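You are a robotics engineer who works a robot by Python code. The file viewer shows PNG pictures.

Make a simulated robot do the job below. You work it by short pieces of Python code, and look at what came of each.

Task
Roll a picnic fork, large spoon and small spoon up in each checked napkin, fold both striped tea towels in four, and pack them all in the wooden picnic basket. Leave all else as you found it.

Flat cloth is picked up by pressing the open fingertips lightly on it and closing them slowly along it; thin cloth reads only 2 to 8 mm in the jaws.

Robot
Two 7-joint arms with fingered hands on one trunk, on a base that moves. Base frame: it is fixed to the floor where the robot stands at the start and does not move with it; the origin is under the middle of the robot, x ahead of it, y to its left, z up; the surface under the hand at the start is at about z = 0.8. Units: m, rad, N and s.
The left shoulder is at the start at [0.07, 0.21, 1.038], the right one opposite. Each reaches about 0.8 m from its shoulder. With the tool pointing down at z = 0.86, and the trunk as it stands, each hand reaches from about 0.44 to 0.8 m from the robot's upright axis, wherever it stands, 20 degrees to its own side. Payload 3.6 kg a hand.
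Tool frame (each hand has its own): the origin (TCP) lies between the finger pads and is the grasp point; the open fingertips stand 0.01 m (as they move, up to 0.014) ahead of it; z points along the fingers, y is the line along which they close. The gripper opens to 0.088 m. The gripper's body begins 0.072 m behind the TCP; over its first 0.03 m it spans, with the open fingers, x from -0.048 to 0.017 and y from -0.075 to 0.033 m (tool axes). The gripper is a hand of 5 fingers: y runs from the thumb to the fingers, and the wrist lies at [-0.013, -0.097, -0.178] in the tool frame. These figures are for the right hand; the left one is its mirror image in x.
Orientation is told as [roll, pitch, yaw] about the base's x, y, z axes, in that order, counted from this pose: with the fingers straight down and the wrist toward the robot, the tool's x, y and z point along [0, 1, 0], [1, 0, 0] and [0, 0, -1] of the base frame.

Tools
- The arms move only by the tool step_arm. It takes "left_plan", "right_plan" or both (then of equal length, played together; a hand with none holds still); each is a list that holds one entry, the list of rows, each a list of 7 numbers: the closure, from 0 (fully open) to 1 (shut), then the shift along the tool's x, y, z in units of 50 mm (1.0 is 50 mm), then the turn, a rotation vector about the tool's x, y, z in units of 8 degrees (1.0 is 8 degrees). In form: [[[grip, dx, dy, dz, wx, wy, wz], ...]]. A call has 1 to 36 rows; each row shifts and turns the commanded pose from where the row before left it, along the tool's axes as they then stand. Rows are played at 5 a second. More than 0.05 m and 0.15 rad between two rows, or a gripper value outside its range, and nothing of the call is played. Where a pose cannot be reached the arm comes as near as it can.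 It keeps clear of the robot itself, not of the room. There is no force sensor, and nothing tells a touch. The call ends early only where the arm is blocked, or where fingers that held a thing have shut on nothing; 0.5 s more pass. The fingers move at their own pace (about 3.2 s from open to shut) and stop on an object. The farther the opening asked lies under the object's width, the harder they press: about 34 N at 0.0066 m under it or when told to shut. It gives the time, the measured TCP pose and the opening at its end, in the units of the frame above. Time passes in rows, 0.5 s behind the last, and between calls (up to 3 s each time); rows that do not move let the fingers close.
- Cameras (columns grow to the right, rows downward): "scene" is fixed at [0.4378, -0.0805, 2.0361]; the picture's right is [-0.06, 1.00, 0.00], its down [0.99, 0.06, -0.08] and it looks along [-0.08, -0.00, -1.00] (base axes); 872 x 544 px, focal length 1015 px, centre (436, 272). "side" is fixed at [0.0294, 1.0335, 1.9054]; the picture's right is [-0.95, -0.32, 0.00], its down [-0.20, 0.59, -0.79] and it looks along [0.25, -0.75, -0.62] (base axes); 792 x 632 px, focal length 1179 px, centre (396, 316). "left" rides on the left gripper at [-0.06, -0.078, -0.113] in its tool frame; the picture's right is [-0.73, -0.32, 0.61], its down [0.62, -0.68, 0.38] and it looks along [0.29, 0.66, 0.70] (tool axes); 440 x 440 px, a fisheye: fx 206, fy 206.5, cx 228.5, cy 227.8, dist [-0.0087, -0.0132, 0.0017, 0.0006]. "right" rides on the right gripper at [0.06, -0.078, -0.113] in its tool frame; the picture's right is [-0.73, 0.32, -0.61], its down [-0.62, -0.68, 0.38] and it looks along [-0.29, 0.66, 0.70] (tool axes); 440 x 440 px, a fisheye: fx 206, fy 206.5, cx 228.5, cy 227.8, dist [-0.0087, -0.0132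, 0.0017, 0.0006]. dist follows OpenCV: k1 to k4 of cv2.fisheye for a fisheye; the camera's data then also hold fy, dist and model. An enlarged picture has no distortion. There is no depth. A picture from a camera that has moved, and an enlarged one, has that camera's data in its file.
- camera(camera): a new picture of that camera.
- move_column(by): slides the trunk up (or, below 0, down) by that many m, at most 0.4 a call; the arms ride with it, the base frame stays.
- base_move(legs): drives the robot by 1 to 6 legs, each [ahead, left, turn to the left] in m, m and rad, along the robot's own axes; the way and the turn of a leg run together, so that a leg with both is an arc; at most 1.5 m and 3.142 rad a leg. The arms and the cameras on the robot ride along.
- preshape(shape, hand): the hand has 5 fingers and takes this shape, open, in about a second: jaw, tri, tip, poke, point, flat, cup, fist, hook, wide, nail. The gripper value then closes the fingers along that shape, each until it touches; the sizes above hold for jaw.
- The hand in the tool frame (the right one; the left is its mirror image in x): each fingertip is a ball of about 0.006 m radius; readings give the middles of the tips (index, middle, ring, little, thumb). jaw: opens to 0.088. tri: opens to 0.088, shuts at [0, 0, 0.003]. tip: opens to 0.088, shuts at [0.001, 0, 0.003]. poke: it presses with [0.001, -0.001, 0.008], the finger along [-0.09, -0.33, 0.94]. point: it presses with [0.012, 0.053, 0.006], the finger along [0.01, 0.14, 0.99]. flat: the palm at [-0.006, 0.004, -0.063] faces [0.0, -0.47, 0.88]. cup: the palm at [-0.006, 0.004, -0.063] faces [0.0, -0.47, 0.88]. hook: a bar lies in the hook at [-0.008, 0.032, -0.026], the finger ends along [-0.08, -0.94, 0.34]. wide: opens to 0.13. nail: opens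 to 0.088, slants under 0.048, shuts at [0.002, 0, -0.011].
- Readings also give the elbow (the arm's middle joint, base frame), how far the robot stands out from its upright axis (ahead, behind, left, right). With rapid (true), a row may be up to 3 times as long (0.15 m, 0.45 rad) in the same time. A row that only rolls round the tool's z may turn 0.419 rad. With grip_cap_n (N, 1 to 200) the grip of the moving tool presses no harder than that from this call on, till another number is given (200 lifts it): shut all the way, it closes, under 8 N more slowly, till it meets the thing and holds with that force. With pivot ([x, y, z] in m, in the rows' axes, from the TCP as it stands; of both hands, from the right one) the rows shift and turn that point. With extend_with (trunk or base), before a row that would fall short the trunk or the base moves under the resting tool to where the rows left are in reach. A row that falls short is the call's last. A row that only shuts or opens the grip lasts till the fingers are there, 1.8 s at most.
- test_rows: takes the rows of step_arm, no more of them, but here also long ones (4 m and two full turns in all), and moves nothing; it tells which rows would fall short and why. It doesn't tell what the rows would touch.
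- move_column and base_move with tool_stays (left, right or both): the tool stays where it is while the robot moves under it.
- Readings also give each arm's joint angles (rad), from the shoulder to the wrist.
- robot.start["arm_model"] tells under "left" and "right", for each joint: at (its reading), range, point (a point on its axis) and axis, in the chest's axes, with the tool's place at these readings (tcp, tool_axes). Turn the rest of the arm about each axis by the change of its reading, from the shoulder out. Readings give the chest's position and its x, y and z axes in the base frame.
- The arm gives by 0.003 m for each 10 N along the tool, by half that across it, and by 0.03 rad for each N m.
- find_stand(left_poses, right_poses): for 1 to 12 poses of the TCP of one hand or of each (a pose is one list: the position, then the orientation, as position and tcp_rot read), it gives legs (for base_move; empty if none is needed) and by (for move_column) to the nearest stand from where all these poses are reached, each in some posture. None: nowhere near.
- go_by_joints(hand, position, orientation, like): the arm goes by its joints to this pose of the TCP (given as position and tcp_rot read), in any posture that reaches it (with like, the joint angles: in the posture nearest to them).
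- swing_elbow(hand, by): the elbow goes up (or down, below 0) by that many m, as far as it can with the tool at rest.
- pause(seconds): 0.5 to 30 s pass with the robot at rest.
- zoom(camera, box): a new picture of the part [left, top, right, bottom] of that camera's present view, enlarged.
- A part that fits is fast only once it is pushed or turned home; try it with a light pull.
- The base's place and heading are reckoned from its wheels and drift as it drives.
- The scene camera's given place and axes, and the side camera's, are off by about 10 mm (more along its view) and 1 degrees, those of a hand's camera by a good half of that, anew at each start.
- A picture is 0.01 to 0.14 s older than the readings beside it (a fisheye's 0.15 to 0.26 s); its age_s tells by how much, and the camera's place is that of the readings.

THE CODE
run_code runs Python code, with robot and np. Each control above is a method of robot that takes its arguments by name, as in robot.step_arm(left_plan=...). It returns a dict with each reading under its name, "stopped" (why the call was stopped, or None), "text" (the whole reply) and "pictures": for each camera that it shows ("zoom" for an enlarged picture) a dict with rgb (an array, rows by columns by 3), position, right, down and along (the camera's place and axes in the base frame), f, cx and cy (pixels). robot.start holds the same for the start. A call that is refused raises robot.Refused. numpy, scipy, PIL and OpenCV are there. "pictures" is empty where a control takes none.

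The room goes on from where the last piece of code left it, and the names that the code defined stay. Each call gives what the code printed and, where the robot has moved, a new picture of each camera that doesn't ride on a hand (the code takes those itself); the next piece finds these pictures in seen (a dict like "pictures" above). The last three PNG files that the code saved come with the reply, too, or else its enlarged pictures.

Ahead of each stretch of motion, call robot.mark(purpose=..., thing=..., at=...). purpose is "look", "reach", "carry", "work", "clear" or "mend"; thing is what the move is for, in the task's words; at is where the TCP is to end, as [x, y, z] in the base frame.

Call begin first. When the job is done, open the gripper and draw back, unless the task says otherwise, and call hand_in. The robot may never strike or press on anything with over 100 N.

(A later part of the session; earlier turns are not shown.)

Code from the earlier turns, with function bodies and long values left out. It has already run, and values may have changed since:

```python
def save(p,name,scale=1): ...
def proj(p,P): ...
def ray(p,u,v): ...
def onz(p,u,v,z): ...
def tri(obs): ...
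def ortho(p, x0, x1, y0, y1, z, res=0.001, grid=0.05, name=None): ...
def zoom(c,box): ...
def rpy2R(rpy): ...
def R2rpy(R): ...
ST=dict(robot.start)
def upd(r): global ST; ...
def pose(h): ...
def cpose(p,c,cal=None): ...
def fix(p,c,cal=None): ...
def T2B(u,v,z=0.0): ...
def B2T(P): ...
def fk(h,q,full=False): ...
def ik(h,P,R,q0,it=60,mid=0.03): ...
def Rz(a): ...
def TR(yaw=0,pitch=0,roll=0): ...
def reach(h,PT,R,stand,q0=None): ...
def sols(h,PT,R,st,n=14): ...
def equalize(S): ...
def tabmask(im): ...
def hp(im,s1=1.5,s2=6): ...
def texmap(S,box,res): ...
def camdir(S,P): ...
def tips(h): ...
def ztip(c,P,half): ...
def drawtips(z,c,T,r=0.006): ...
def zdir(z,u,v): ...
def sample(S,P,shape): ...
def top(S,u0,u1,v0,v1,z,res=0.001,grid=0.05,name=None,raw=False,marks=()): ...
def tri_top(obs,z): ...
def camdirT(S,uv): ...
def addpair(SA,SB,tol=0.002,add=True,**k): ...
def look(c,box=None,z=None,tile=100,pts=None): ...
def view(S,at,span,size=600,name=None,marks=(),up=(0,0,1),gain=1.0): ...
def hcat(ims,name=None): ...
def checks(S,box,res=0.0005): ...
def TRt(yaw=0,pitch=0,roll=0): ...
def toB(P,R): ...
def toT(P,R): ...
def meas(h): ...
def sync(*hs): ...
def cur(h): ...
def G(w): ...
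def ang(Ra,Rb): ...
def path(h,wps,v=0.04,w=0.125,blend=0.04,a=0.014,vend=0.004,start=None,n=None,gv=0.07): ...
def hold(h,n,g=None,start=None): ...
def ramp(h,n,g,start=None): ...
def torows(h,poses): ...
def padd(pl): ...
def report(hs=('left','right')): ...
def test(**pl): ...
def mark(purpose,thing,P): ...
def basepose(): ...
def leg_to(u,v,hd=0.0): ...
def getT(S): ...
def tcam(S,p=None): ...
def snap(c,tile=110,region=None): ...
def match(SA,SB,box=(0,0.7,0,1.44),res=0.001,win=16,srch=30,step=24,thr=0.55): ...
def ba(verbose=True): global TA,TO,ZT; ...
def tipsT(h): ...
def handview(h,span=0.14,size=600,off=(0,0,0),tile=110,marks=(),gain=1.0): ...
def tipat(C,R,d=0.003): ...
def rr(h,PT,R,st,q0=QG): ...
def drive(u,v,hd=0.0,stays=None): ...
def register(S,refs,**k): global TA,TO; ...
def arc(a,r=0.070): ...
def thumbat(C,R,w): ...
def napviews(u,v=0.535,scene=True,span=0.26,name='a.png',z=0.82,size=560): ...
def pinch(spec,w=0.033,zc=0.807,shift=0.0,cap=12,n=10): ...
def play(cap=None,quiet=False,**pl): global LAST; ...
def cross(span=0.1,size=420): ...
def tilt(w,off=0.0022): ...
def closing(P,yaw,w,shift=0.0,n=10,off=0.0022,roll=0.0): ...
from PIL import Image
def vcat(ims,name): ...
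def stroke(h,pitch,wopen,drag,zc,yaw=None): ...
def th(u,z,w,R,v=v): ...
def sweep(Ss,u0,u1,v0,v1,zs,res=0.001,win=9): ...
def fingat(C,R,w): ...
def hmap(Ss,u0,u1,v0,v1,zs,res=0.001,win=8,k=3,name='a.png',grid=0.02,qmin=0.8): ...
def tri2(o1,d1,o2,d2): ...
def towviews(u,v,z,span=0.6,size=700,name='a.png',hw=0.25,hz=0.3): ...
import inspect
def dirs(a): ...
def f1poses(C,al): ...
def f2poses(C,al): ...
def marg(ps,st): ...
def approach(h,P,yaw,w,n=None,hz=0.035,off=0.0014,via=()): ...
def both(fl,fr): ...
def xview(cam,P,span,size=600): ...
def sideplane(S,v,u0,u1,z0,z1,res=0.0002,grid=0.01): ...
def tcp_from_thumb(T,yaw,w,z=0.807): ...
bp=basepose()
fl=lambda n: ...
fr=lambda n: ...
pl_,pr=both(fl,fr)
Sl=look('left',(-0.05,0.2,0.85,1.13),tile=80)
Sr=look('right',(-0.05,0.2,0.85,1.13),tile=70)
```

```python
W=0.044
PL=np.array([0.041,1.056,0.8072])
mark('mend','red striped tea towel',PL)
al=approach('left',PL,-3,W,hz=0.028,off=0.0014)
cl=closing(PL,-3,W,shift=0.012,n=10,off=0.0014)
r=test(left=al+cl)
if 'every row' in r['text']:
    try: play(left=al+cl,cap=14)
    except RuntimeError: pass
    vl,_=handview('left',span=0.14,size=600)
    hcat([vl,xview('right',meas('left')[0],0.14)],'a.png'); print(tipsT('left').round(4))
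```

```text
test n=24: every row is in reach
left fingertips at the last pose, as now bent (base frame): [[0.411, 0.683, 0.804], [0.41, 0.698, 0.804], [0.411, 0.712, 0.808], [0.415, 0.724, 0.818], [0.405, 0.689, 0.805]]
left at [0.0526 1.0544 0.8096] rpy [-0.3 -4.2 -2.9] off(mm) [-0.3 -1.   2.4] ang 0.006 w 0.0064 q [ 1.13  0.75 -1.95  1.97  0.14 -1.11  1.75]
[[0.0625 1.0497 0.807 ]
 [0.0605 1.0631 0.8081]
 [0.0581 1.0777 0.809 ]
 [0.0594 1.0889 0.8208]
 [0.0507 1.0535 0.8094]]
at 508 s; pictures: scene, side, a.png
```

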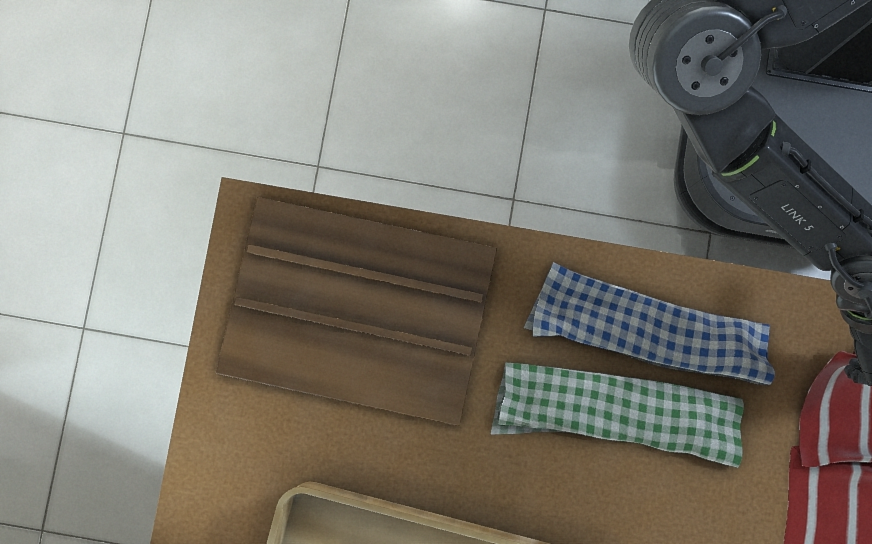

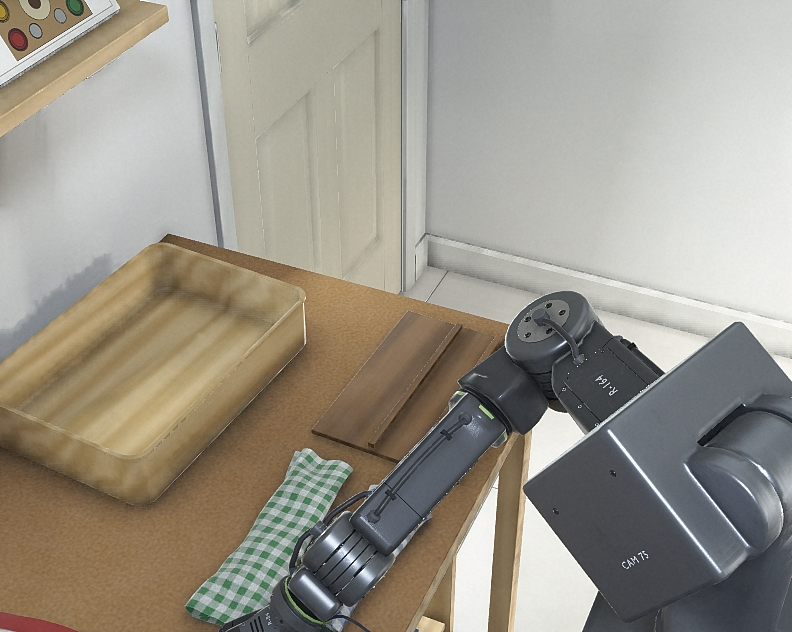

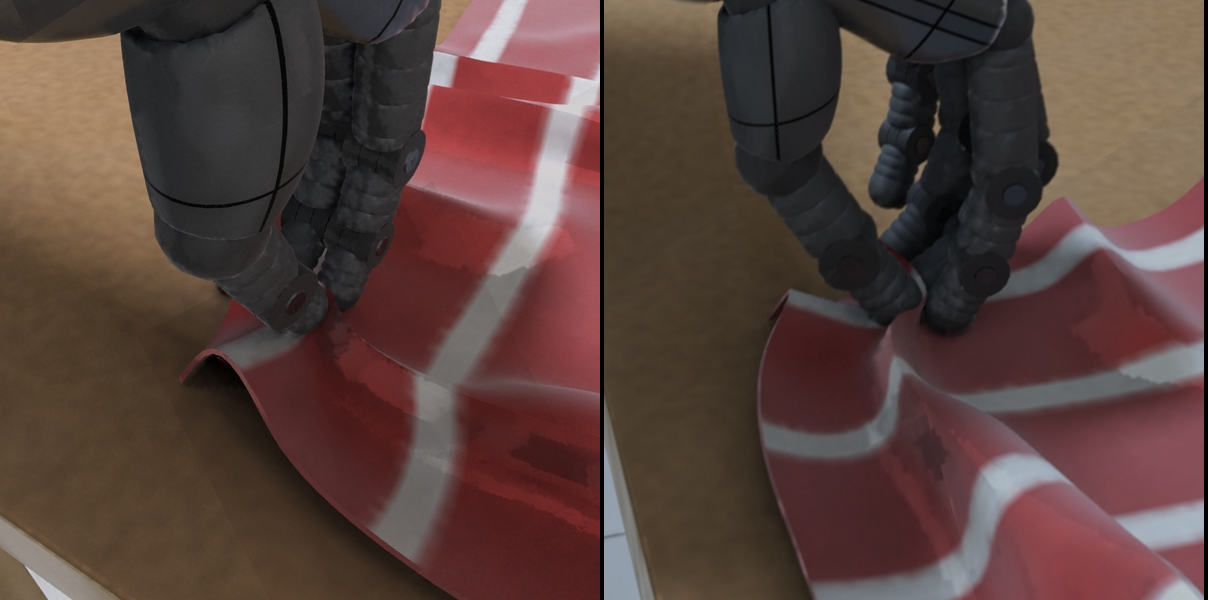

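```python
mark('work','red striped tea towel',(0.07,0.922,1.26))
fl=lambda n: path('left',[((0.058,1.055,0.835),TRt(-4,-5),1.0,0.01),((0.075,1.054,0.93),TRt(-10,-7),1.0,0.028)],n=n,vend=0.012)
fr=lambda n: path('right',[((0.075,0.792,0.942),TRt(40,-7),1.0,0.02)],n=n,vend=0.012)
pl_,pr=both(fl,fr)
try: play(left=pl_,right=pr,cap=14)
except RuntimeError: pass
a,b=napviews(0.10,0.922,scene=False,span=0.42,z=0.88,size=650)
```

```text
left at [0.0741 1.0543 0.9299] rpy [ 0.1 -6.9 -9.7] off(mm) [-0.9  0.3 -0.1] ang 0.006 w 0.0056 q [ 1.41  0.88 -1.9   2.19  0.39 -1.11  1.53]
right at [0.0754 0.7918 0.9423] rpy [ 0.  -7.2 39.9] off(mm) [ 0.4 -0.2  0.3] ang 0.004 w 0.0 q [ 1.43  1.02 -1.85  2.11  0.73 -0.63  0.8 ]
at 510 s; pictures: scene, side, a.png
```

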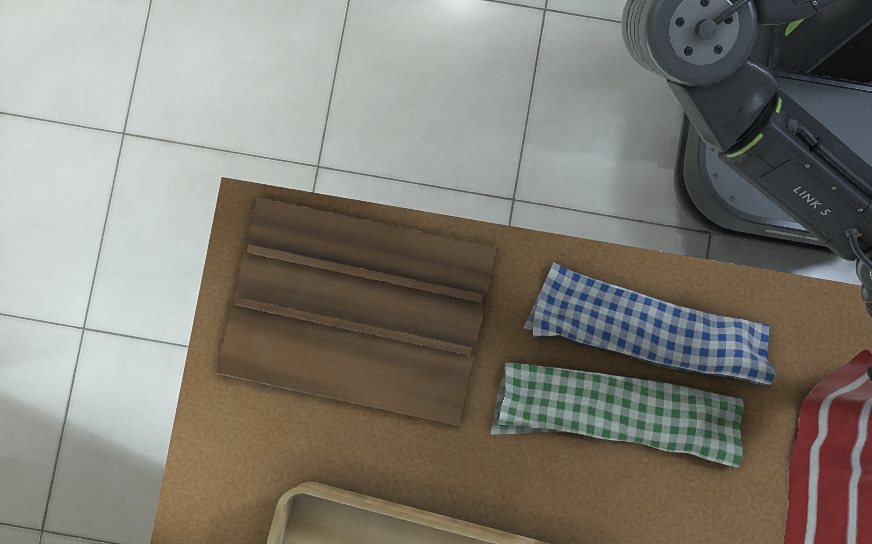

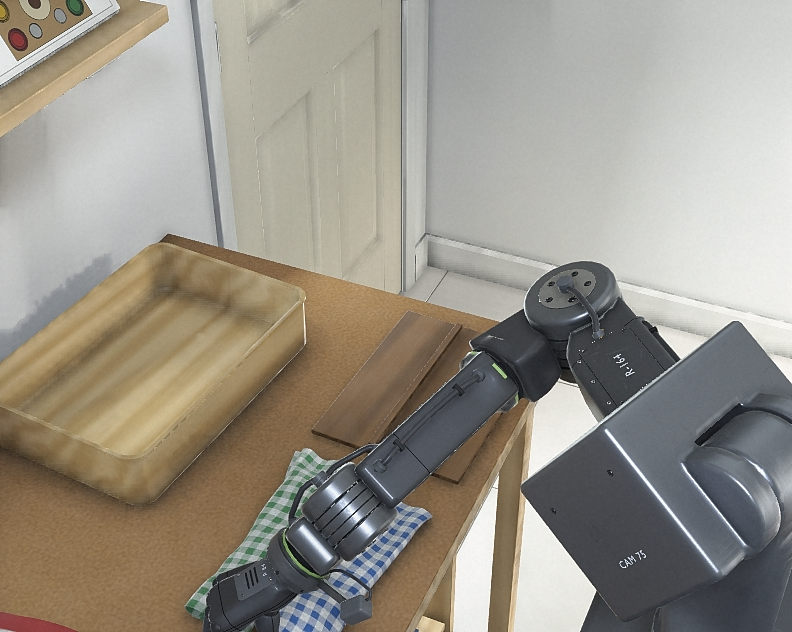

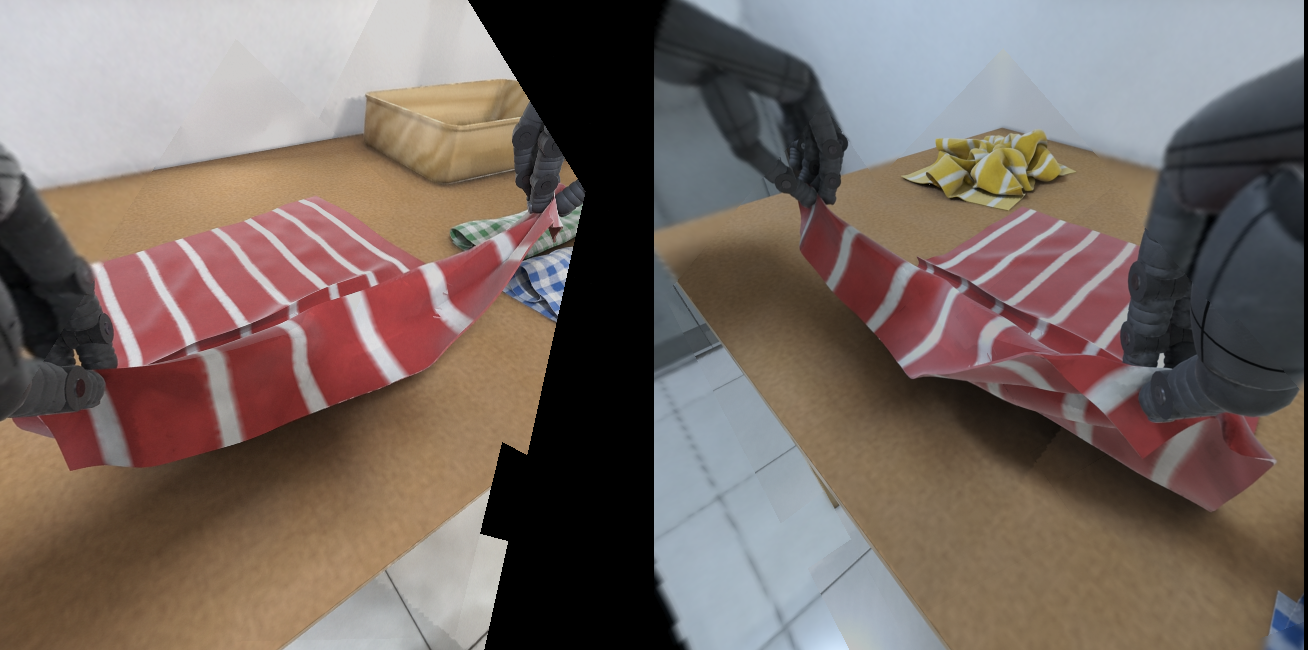

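```python
fl=lambda n: path('left',[((0.085,1.056,1.12),TRt(-14,-10),1.0,0.035),((0.062,1.056,1.252),TRt(-15,-10),1.0,0.022)],n=n)
fr=lambda n: path('right',[((0.085,0.790,1.132),TRt(38,-10),1.0,0.035),((0.062,0.790,1.264),TRt(38,-10),1.0,0.022)],n=n)
pl_,pr=both(fl,fr)
r=test(left=pl_,right=pr)
if 'every row' in r['text']:
    try: play(left=pl_,right=pr,cap=14)
    except RuntimeError: pass
a,b=towviews(0.06,0.922,1.0,span=0.62,size=700)
```

```text
test n=13: every row is in reach
left fingertips at the last pose, as now bent (base frame): [[0.421, 0.681, 1.25], [0.425, 0.695, 1.252], [0.425, 0.71, 1.252], [0.431, 0.722, 1.263], [0.411, 0.688, 1.252]]
right fingertips at the last pose, as now bent (base frame): [[0.386, 0.433, 1.261], [0.393, 0.42, 1.261], [0.394, 0.404, 1.264], [0.401, 0.393, 1.274], [0.376, 0.422, 1.261]]
left at [0.0614 1.0563 1.2517] rpy [  0.   -9.9 -15.1] off(mm) [-0.6  0.3 -0.3] ang 0.002 w 0.0053 q [ 2.27  0.95 -1.72  2.19  1.45 -1.23  1.06]
right at [0.0611 0.7899 1.264 ] rpy [ 0.1 -9.9 38.2] off(mm) [-0.9 -0.1  0. ] ang 0.004 w 0.0 q [ 2.12  1.03 -1.55  2.09  1.69 -1.11  0.5 ]
at 515 s; pictures: scene, side, a.png
```

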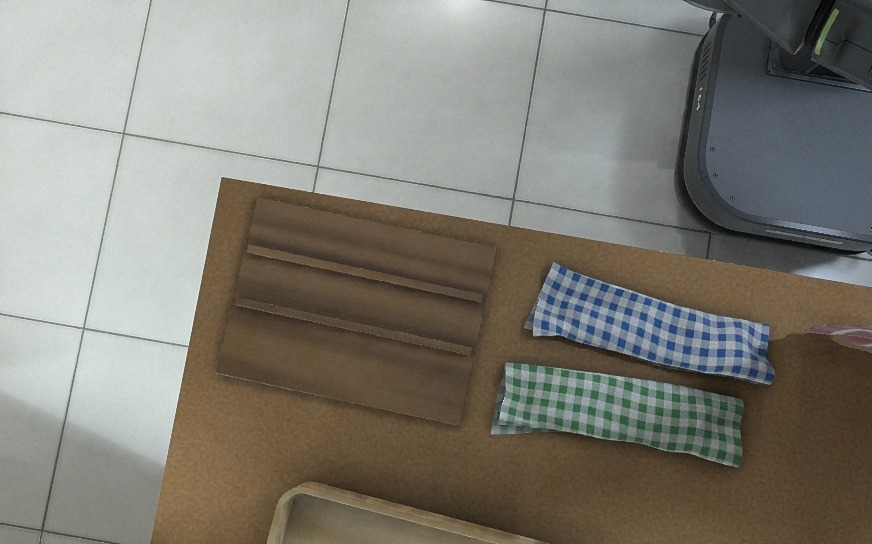

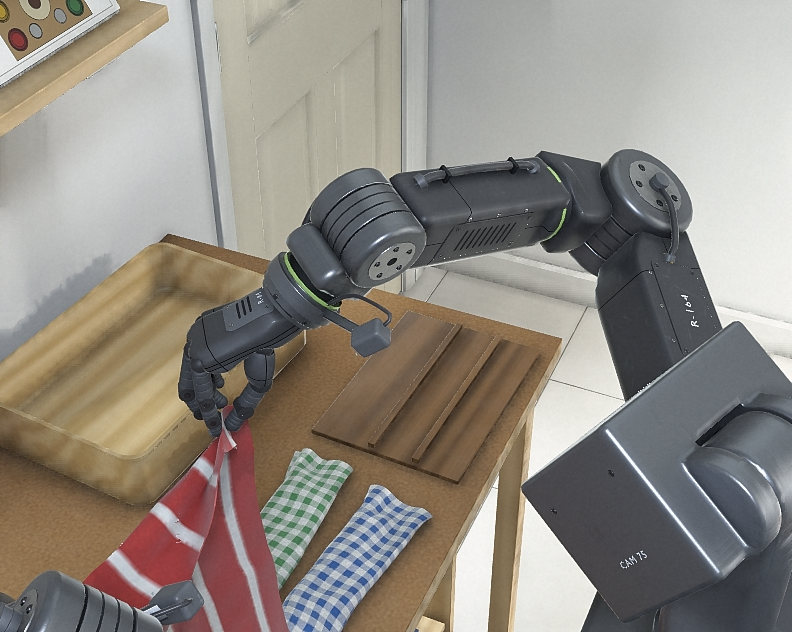

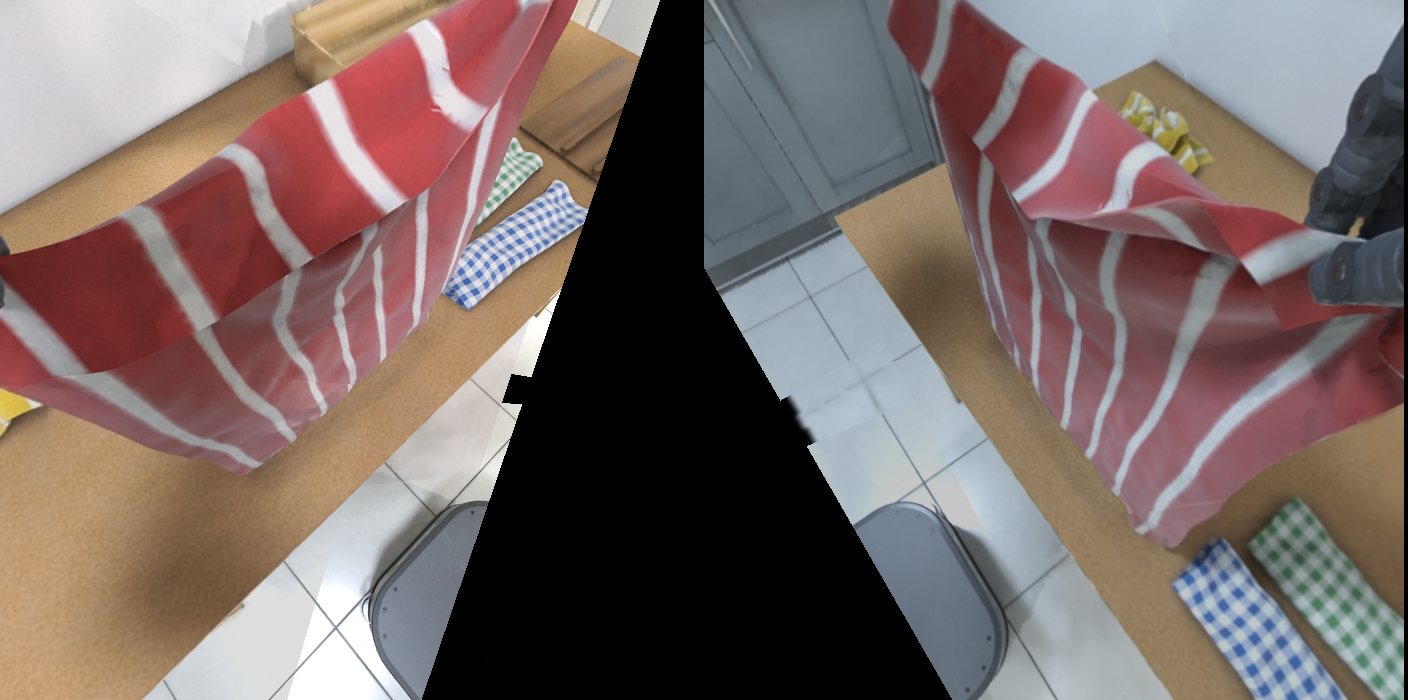

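```python
Sl=look('left',(0.02,0.12,0.72,1.12),z=[0.8,0.86],tile=70); Sr=look('right',(0.02,0.12,0.72,1.12),z=[0.8,0.86],tile=70)
va=view(Sl,(0.06,0.93,0.83),0.42,750); vb=view(Sr,(0.06,0.91,0.83),0.42,750)
hcat([va,vb],'a.png')
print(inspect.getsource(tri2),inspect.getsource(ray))
```

```text
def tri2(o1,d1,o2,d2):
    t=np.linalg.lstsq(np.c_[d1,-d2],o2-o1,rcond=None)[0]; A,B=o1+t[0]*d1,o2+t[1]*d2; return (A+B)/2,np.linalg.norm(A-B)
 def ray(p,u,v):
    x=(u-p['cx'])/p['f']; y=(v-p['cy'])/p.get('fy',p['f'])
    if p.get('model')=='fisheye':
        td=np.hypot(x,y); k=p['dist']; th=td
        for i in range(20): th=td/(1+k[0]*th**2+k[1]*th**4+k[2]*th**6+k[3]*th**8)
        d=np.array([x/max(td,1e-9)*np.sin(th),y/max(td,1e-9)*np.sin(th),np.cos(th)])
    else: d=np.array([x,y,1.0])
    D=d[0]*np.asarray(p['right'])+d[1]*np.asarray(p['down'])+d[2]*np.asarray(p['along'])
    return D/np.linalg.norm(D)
at 518 s; pictures: a.png
```

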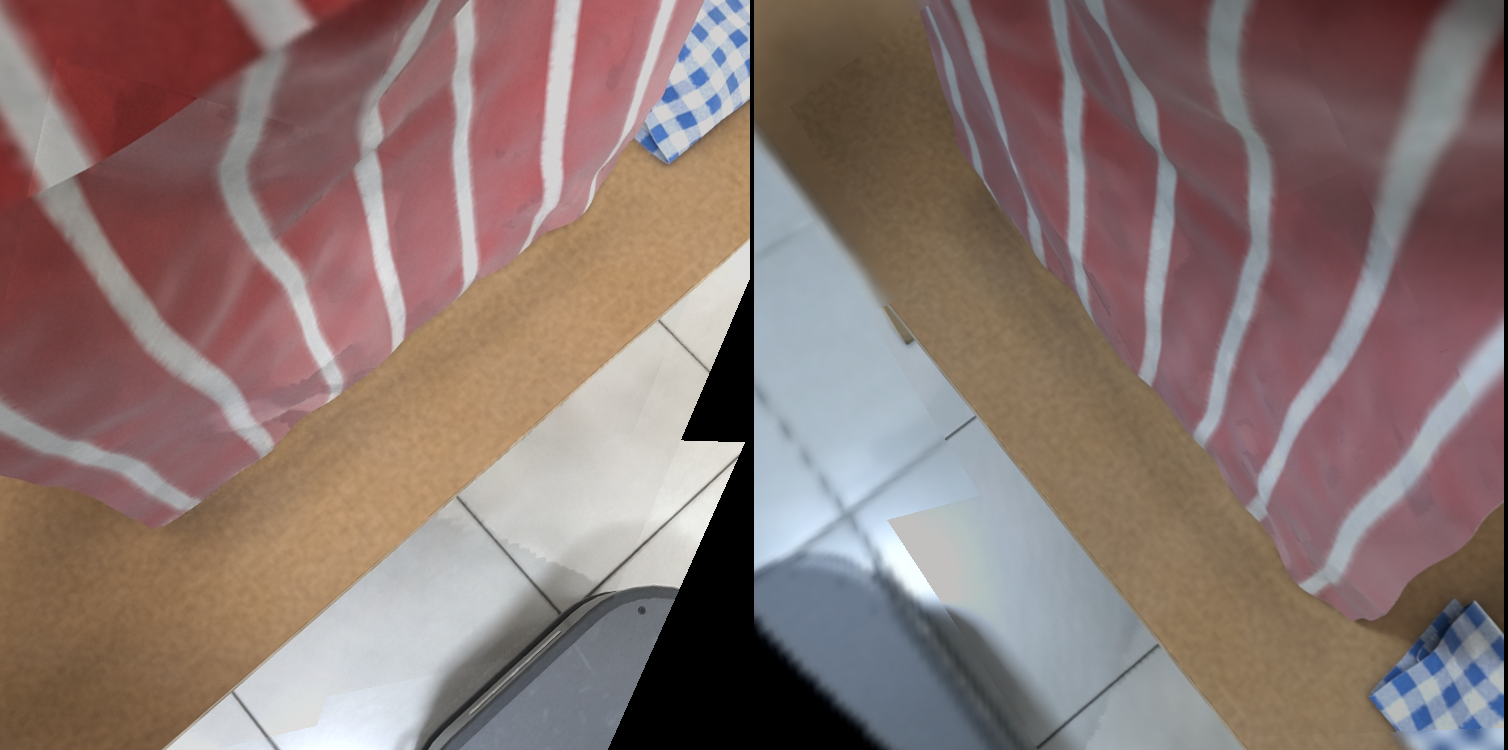

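```python
def T2(a,b,va_=None,vb_=None,dx=754):
    va_=va_ or va; vb_=vb_ or vb
    P,e=tri2(va_['position'],ray(va_,*a),vb_['position'],ray(vb_,b[0]-dx,b[1])); return P.round(4),round(e,4)
for a,b in [((267,452),(1043,265)),((337,398),(1085,308)),((396,346),(1147,386)),((466,288),(1201,443)),((524,250),(1255,516)),((585,212),(1306,589)),((193,505),(985,185))]:
    print(T2(a,b))
Image.new('RGB',(8,8)).save('a.png')
```

```text
(array([0.0687, 1.0026, 0.8088]), np.float64(0.0016))
(array([0.0635, 0.9554, 0.8352]), np.float64(0.0022))
(array([0.07  , 0.9046, 0.8052]), np.float64(0.0018))
(array([0.0669, 0.8553, 0.8261]), np.float64(0.0002))
(array([0.0665, 0.807 , 0.8099]), np.float64(0.0008))
(array([0.0622, 0.7595, 0.8056]), np.float64(0.0017))
(array([0.0655, 1.0514, 0.8405]), np.float64(0.0003))
at 518 s; pictures: a.png
```

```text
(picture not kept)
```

```python
mark('work','red striped tea towel',(0.33,0.922,1.0))
fl=lambda n: path('left',[((0.083,1.056,1.250),TRt(-15,-10),1.0,0.012),((0.332,1.054,1.003),TRt(-12,-12),1.0,0.026)],n=n,blend=0.012)
fr=lambda n: path('right',[((0.083,0.788,1.262),TRt(38,-10),1.0,0.012),((0.332,0.786,1.013),TRt(36,-12),1.0,0.026)],n=n,blend=0.012)
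pl_,pr=both(fl,fr)
r=test(left=pl_,right=pr)
if 'every row' in r['text']:
    try: play(left=pl_,right=pr,cap=14)
    except RuntimeError: pass
Sl=look('left',(0.0,0.4,0.68,1.15),tile=100); Sr=look('right',(0.0,0.4,0.68,1.15),tile=100); Sc=look('scene',(0.0,0.36,0.66,0.86),tile=80)
hcat([top(Sl,0.0,0.42,0.68,1.15,0.803,res=0.0008),top(Sr,0.0,0.42,0.68,1.15,0.803,res=0.0008),top(Sc,0.0,0.42,0.66,0.86,0.803,res=0.0008)],'a.png')
```

```text
test n=17: every row is in reach
left fingertips at the last pose, as now bent (base frame): [[0.69, 0.65, 1.003], [0.693, 0.663, 1.003], [0.693, 0.678, 1.003], [0.697, 0.691, 1.015], [0.68, 0.656, 1.003]]
right fingertips at the last pose, as now bent (base frame): [[0.654, 0.398, 1.011], [0.662, 0.385, 1.011], [0.662, 0.369, 1.013], [0.668, 0.358, 1.024], [0.645, 0.388, 1.01]]
left at [0.332  1.0545 1.0037] rpy [ -0.1 -12.  -11.7] off(mm) [-0.   0.5  0.7] ang 0.005 w 0.0053 q [ 1.6   0.44 -1.9   1.1   1.13 -0.57  0.83]
right at [0.3313 0.786  1.0138] rpy [  0.  -12.2  35.8] off(mm) [-0.7  0.   0.8] ang 0.005 w 0.0 q [ 1.46  0.48 -1.58  0.92  1.75 -0.62 -0.29]
at 523 s; pictures: scene, side, a.png
```

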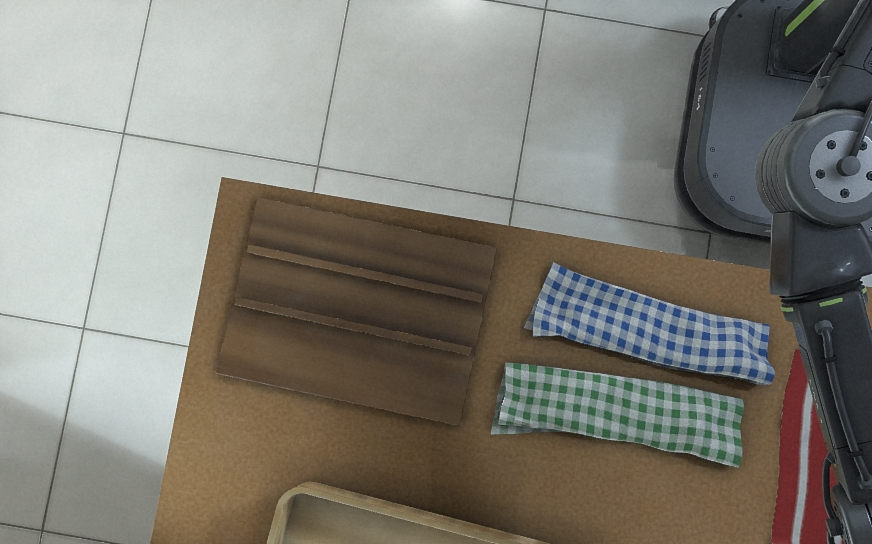

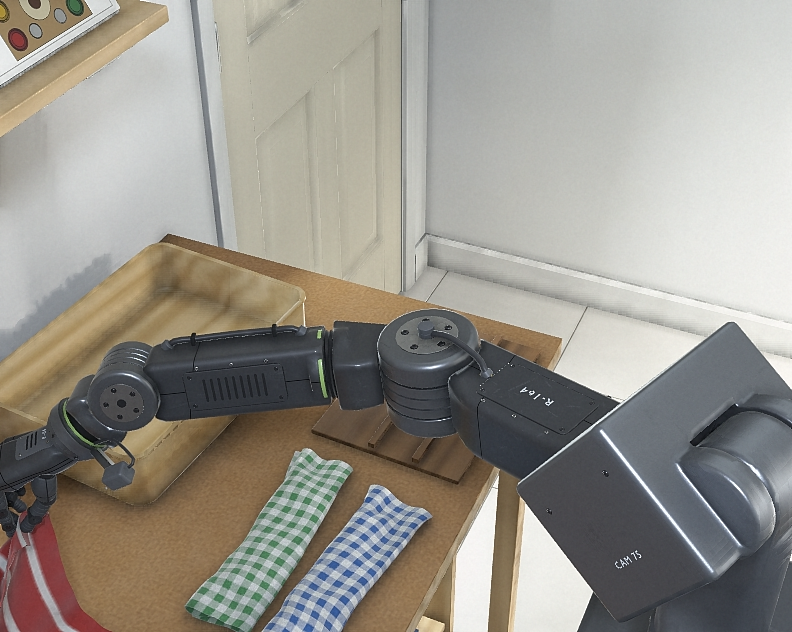

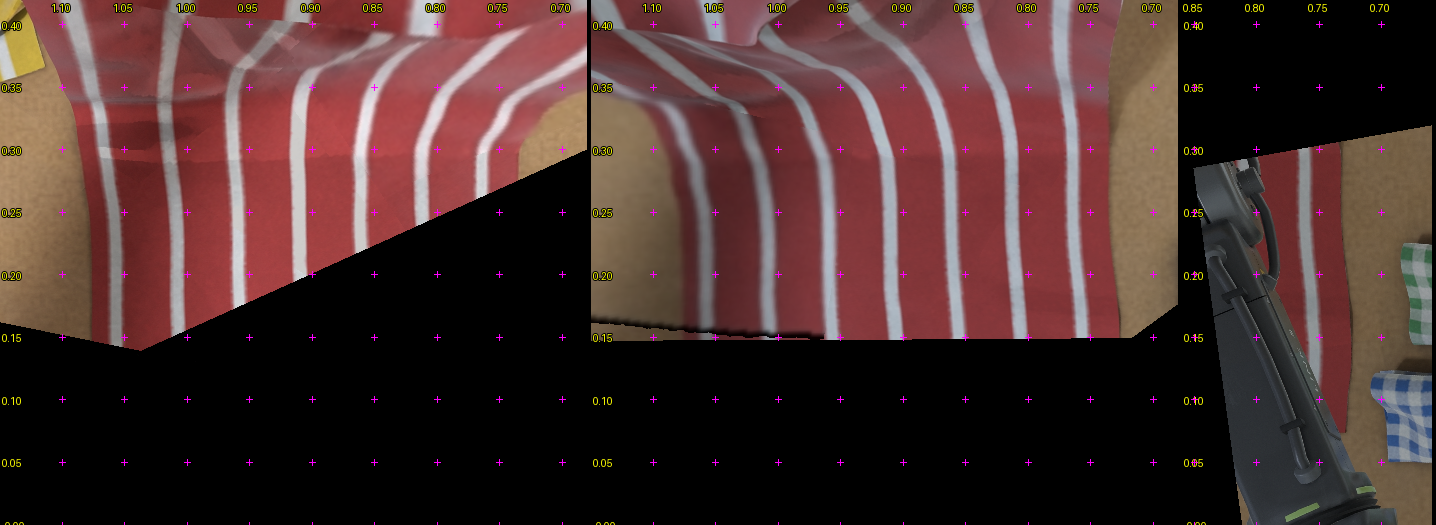

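```python
mark('work','red striped tea towel',(0.135,0.918,0.815))
fl=lambda n: path('left',[((0.235,1.053,0.95),TRt(-10,-2),1.0,0.024),((0.158,1.052,0.875),TRt(-6,14),1.0,0.022)],n=n)
fr=lambda n: path('right',[((0.23,0.785,0.958),TRt(40,-2),1.0,0.024),((0.15,0.784,0.882),TRt(42,10),1.0,0.022)],n=n)
pl_,pr=both(fl,fr)
r=test(left=pl_,right=pr)
if 'every row' in r['text']:
    try: play(left=pl_,right=pr,cap=14)
    except RuntimeError: pass
Sl=look('left',(0.03,0.4,0.68,1.15),tile=100); Sr=look('right',(0.03,0.4,0.68,1.15),tile=100)
hcat([top(Sl,0.0,0.42,0.68,1.15,0.803,res=0.0008),top(Sr,0.0,0.42,0.68,1.15,0.803,res=0.0008)],'a.png')
hcat([view(Sl,(0.15,0.95,0.83),0.4,650),view(Sr,(0.15,0.89,0.83),0.4,650)],'b.png')
```

```text
test n=11: every row is in reach
left fingertips at the last pose, as now bent (base frame): [[0.516, 0.668, 0.87], [0.518, 0.682, 0.872], [0.517, 0.697, 0.874], [0.525, 0.708, 0.884], [0.507, 0.673, 0.876]]
right fingertips at the last pose, as now bent (base frame): [[0.471, 0.416, 0.877], [0.48, 0.402, 0.878], [0.483, 0.389, 0.883], [0.494, 0.38, 0.892], [0.464, 0.405, 0.882]]
left at [0.1581 1.0522 0.8753] rpy [-0.1 14.1 -5.9] off(mm) [0.1 0.2 0.3] ang 0.003 w 0.0053 q [ 1.51  0.55 -2.02  1.53  1.13 -0.87  1.12]
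right at [0.1501 0.7833 0.8825] rpy [ 0.1 10.1 41.9] off(mm) [ 0.1 -0.7  0.5] ang 0.003 w 0.0 q [ 1.45  0.68 -1.91  1.56  1.34 -0.7   0.26]
at 526 s; pictures: scene, side, a.png, b.png
```

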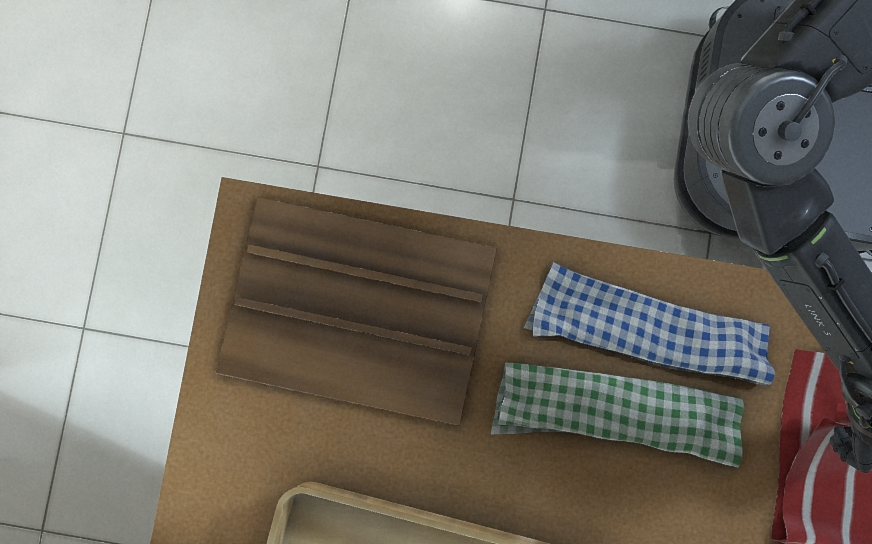

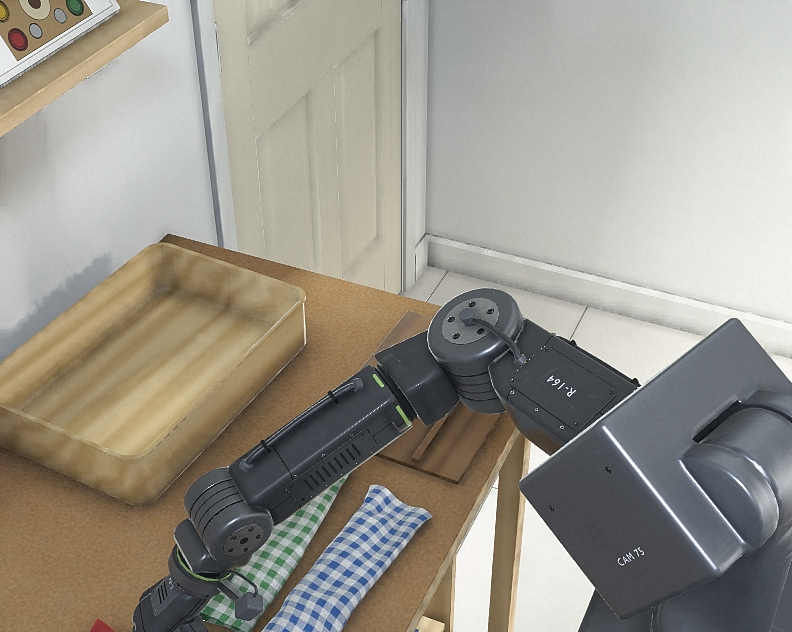

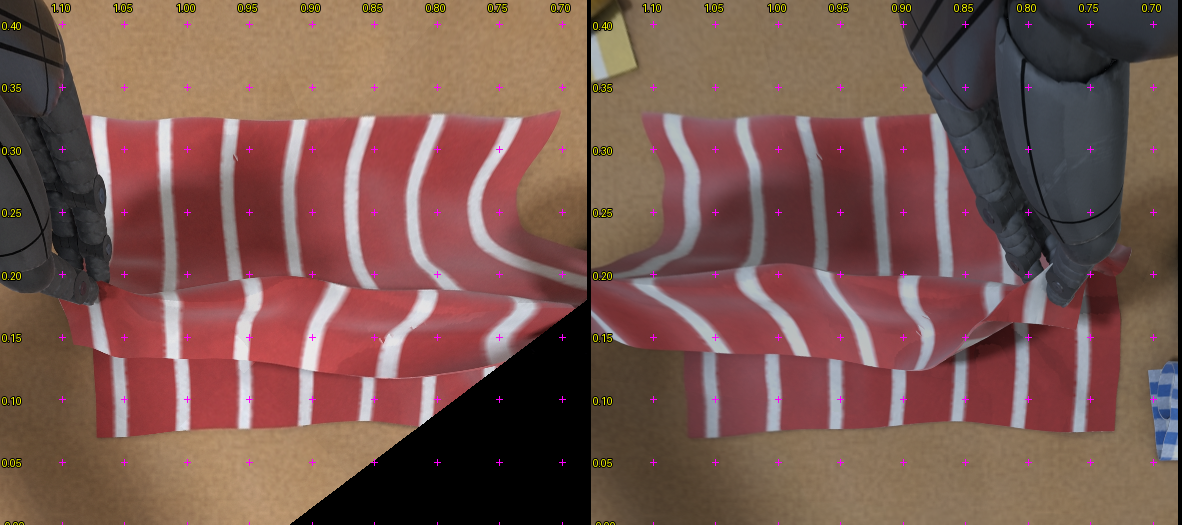

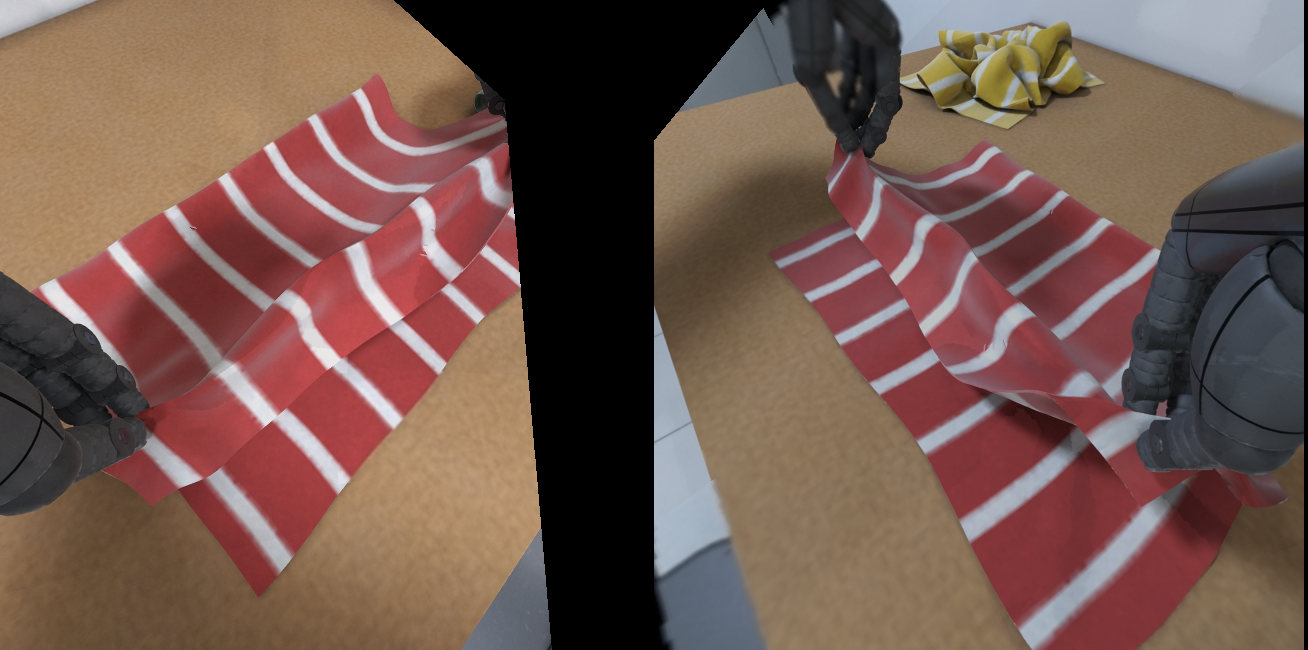

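```python
def pressopen(P,yaw,w1,n=8,z=0.8098,static='fingers',w0=0.006,off=0.0015):
    d=dirs(yaw)[0]; s={'fingers':-0.5,'thumb':0.5,'none':0}[static]; out=[]
    for k in range(1,n+1):
        w=w0+(w1-w0)*k/n; Q=np.array([P[0],P[1],z])+d*s*(w-w0); out.append((Q,TRt(yaw,tilt(w+0.003,off)),G(w)))
    return out
PL=np.array([0.134,1.051,0.8125]); PR=np.array([0.124,0.783,0.8125])
fl=lambda n: path('left',[((0.134,1.051,0.835),TRt(-3,12),1.0,0.014),(PL,TRt(0,-3),1.0,0.008)],n=n,blend=0.012)
fr=lambda n: path('right',[((0.125,0.783,0.838),TRt(44,8),1.0,0.014),(PR,TRt(45,-3),1.0,0.008)],n=n,blend=0.012)
pl_,pr=both(fl,fr)
pl_+=pressopen(PL,0,0.040,n=9); pr+=pressopen(PR,45,0.054,n=9)
fl=lambda n: path('left',[(pl_[-1][0]+[0,0,0.04],None,G(0.044),0.02),((0.14,1.06,0.91),TRt(-15,0),G(0.05))],start=pl_[-1],n=n,blend=0.02)
fr=lambda n: path('right',[(pr[-1][0]+[0,0,0.04],None,G(0.056),0.02),((0.12,0.81,0.91),TRt(30,0),G(0.056))],start=pr[-1],n=n,blend=0.02)
l2,r2=both(fl,fr)
r=test(left=pl_+l2,right=pr+r2)
if 'every row' in r['text']:
    try:
        play(left=pl_,right=pr,cap=14)
        mark('clear','red striped tea towel',(0.13,0.93,0.91))
        play(left=l2,right=r2)
    except RuntimeError: pass
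Sl=look('left',(0.03,0.4,0.68,1.15),tile=100); Sr=look('right',(0.03,0.4,0.68,1.15),tile=100)
hcat([top(Sl,0.0,0.42,0.68,1.15,0.805,res=0.0007),top(Sr,0.0,0.42,0.68,1.15,0.805,res=0.0007)],'a.png')
hcat([view(Sl,(0.18,0.93,0.81),0.45,650),view(Sr,(0.18,0.91,0.81),0.45,650)],'b.png')
```

```text
test n=30: every row is in reach
left fingertips at the last pose, as now bent (base frame): [[0.499, 0.677, 0.907], [0.503, 0.69, 0.907], [0.503, 0.705, 0.909], [0.51, 0.716, 0.92], [0.49, 0.684, 0.91]]
right fingertips at the last pose, as now bent (base frame): [[0.447, 0.445, 0.906], [0.452, 0.43, 0.906], [0.452, 0.416, 0.91], [0.459, 0.405, 0.92], [0.436, 0.436, 0.908]]
left at [0.1175 1.0515 0.8107] rpy [ 0.2 -1.6  0.1] off(mm) [0.5 0.5 0.9] ang 0.004 w 0.0294 q [ 1.3   0.61 -2.04  1.74  0.38 -0.97  1.75]
right at [0.1066 0.7655 0.8111] rpy [-0.3 -1.2 45.2] off(mm) [-0.4 -0.5  1.3] ang 0.006 w 0.0378 q [ 1.22  0.83 -1.9   1.66  0.93 -0.38  0.42]
left at [0.1394 1.0604 0.911 ] rpy [ -0.1  -0.3 -14.7] off(mm) [-0.6  0.4  1. ] ang 0.007 w 0.0496 q [ 1.59  0.74 -2.07  1.85  0.71 -0.79  1.32]
right at [0.12   0.8096 0.9101] rpy [ 0.  -0.2 30.1] off(mm) [-0.  -0.4  0.1] ang 0.004 w 0.0557 q [ 1.32  0.81 -1.74  1.88  0.8  -0.81  0.86]
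at 534 s; pictures: scene, side, a.png, b.png
```

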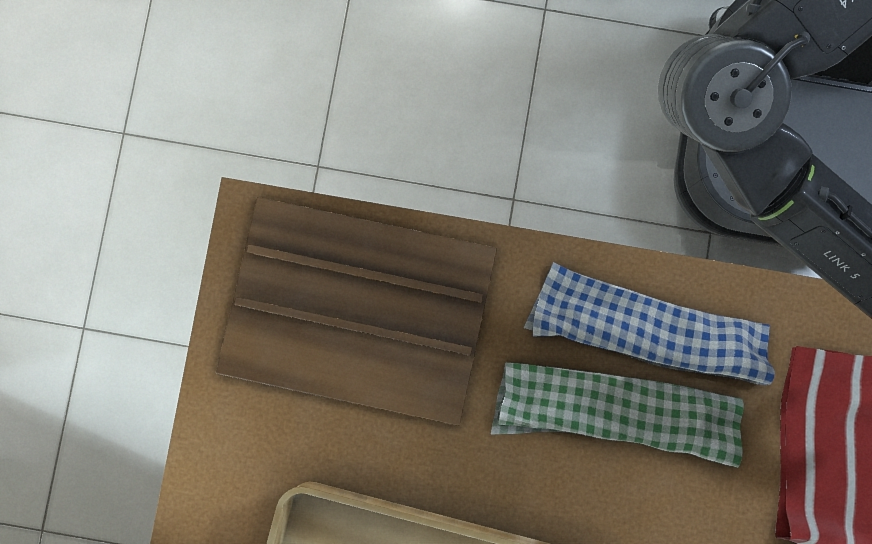

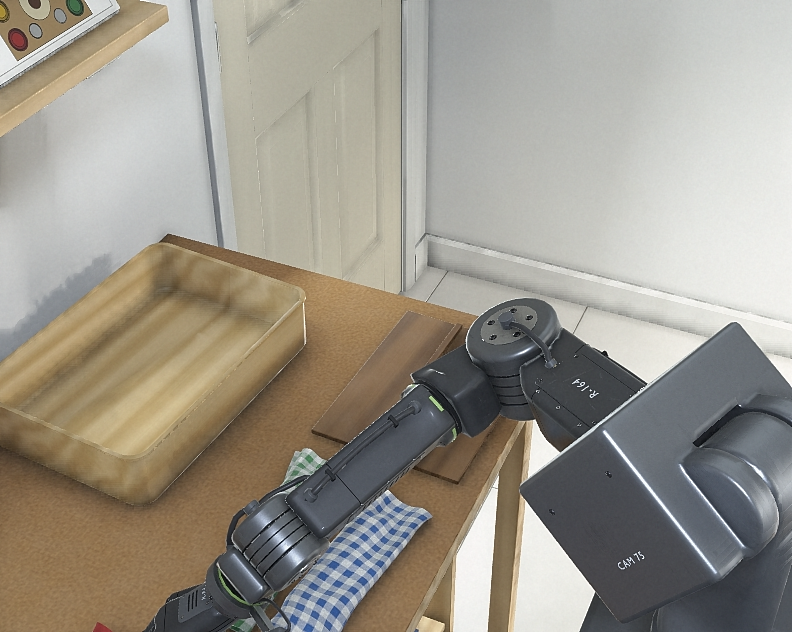

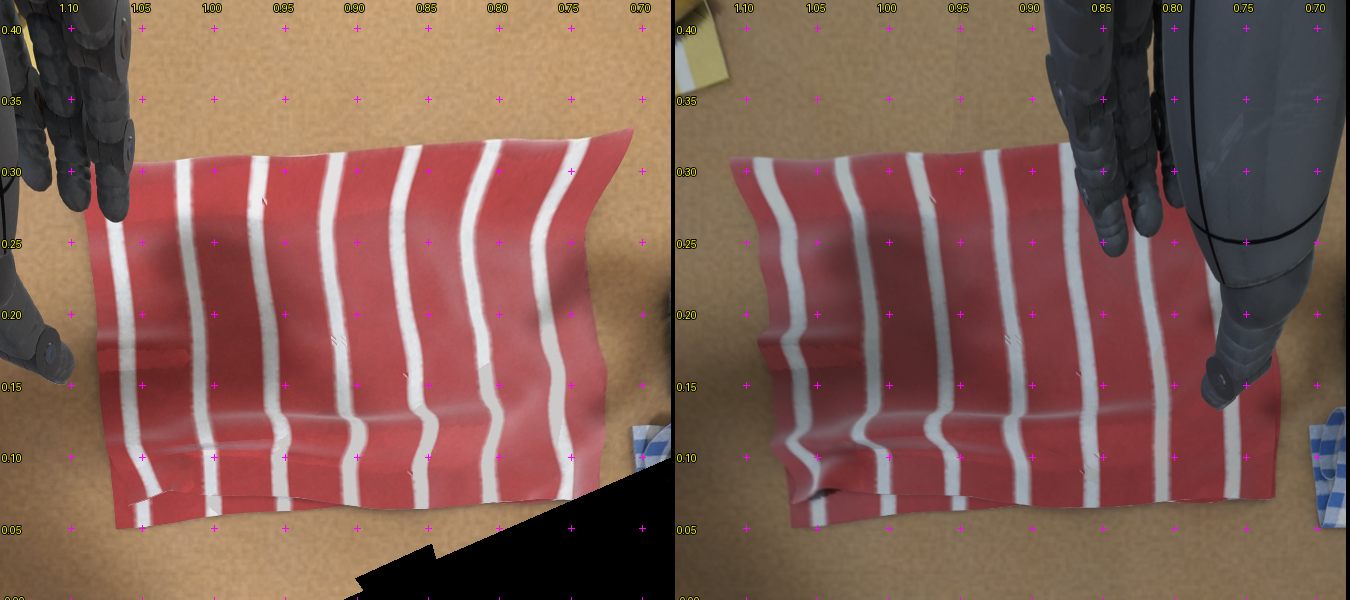

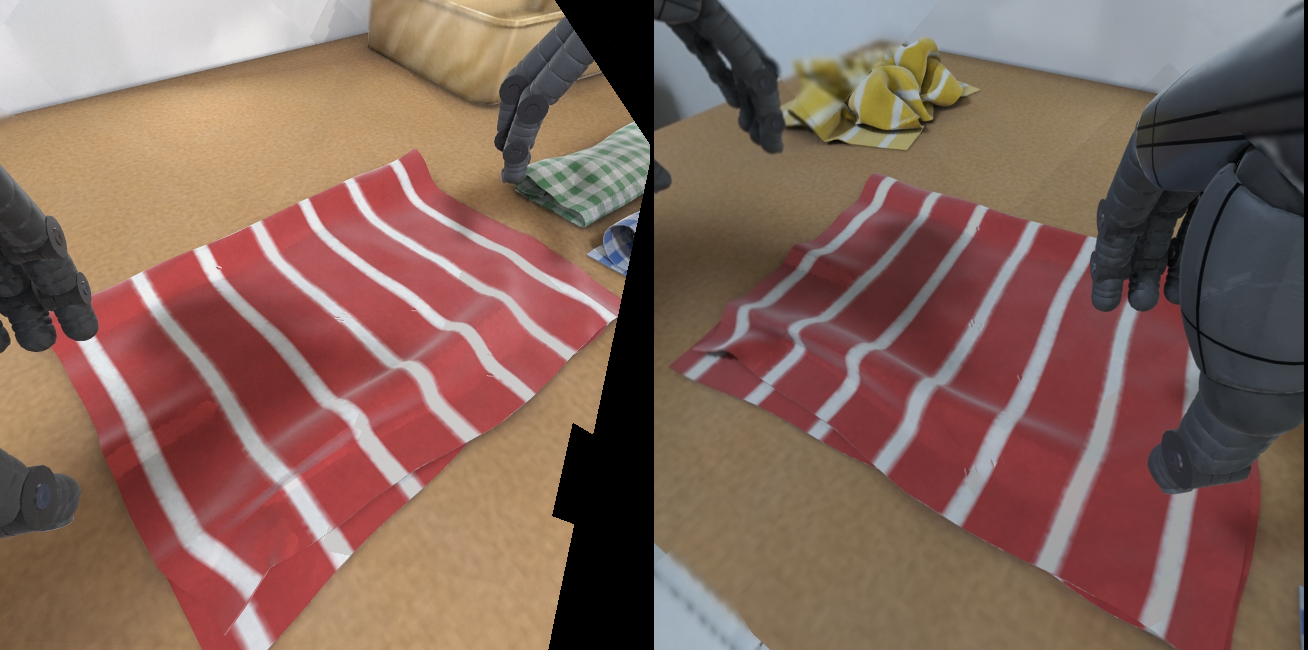

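```python
report(); bp=basepose(); print(bp,ST['chest position'])
for cz in (1.2375,1.17):
  st=(bp[0],bp[1],bp[2],cz); print('chest',cz)
  for h,P,y,p in [('left',(0.117,0.748,0.808),5,0),('left',(0.117,0.748,0.808),15,0),('right',(0.283,0.778,0.808),90,0),('right',(0.283,0.795,0.808),100,0),
                  ('left',(0.14,0.80,0.95),0,0),('right',(0.28,0.83,0.90),90,0),('left',(0.12,0.88,1.13),-35,-5),('right',(0.22,0.79,1.08),55,-5),
                  ('left',(0.06,0.91,1.14),-70,-5),('right',(0.06,0.76,1.085),20,-5),('left',(0.24,0.91,0.96),-70,-5),('right',(0.24,0.76,0.905),20,-5),('left',(0.08,0.89,0.81),-85,0),('right',(0.125,0.745,0.81),5,0)]:
    print(h,P,y,rr(h,np.array(P),TRt(y,p),st))
Sc=look('scene',(0.0,0.36,0.66,0.86),tile=70)
top(Sc,0.02,0.33,0.68,0.86,0.805,res=0.0004,grid=0.02,name='a.png')
```

```text
left at [0.1394 1.0604 0.911 ] rpy [ -0.1  -0.3 -14.7] off(mm) [-0.6  0.4  1. ] ang 0.007 w 0.0496 q [ 1.59  0.74 -2.07  1.85  0.71 -0.79  1.32]
right at [0.12   0.8096 0.9101] rpy [ 0.  -0.2 30.1] off(mm) [-0.  -0.4  0.1] ang 0.004 w 0.0557 q [ 1.32  0.81 -1.74  1.88  0.8  -0.81  0.86]
[-0.4044  0.9228  0.0094] [-0.0575, 0.6057, 1.2351]
chest 1.2375
left (0.117, 0.748, 0.808) 5 0.02
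left (0.117, 0.748, 0.808) 15 -0.082
right (0.283, 0.778, 0.808) 90 -0.09
right (0.283, 0.795, 0.808) 100 -0.105
left (0.14, 0.8, 0.95) 0 0.22
right (0.28, 0.83, 0.9) 90 -0.053
left (0.12, 0.88, 1.13) -35 0.41
right (0.22, 0.79, 1.08) 55 0.47
left (0.06, 0.91, 1.14) -70 0.49
right (0.06, 0.76, 1.085) 20 0.2
left (0.24, 0.91, 0.96) -70 0.49
right (0.24, 0.76, 0.905) 20 0.76
left (0.08, 0.89, 0.81) -85 0.73
right (0.125, 0.745, 0.81) 5 0.54
chest 1.17
left (0.117, 0.748, 0.808) 5 0.09
left (0.117, 0.748, 0.808) 15 0.01
right (0.283, 0.778, 0.808) 90 -0.064
right (0.283, 0.795, 0.808) 100 -0.081
left (0.14, 0.8, 0.95) 0 0.23
right (0.28, 0.83, 0.9) 90 -0.038
left (0.12, 0.88, 1.13) -35 0.39
right (0.22, 0.79, 1.08) 55 0.38
left (0.06, 0.91, 1.14) -70 0.41
right (0.06, 0.76, 1.085) 20 0.24
left (0.24, 0.91, 0.96) -70 0.43
right (0.24, 0.76, 0.905) 20 0.64
left (0.08, 0.89, 0.81) -85 0.66
right (0.125, 0.745, 0.81) 5 0.44
at 534 s; pictures: a.png
```

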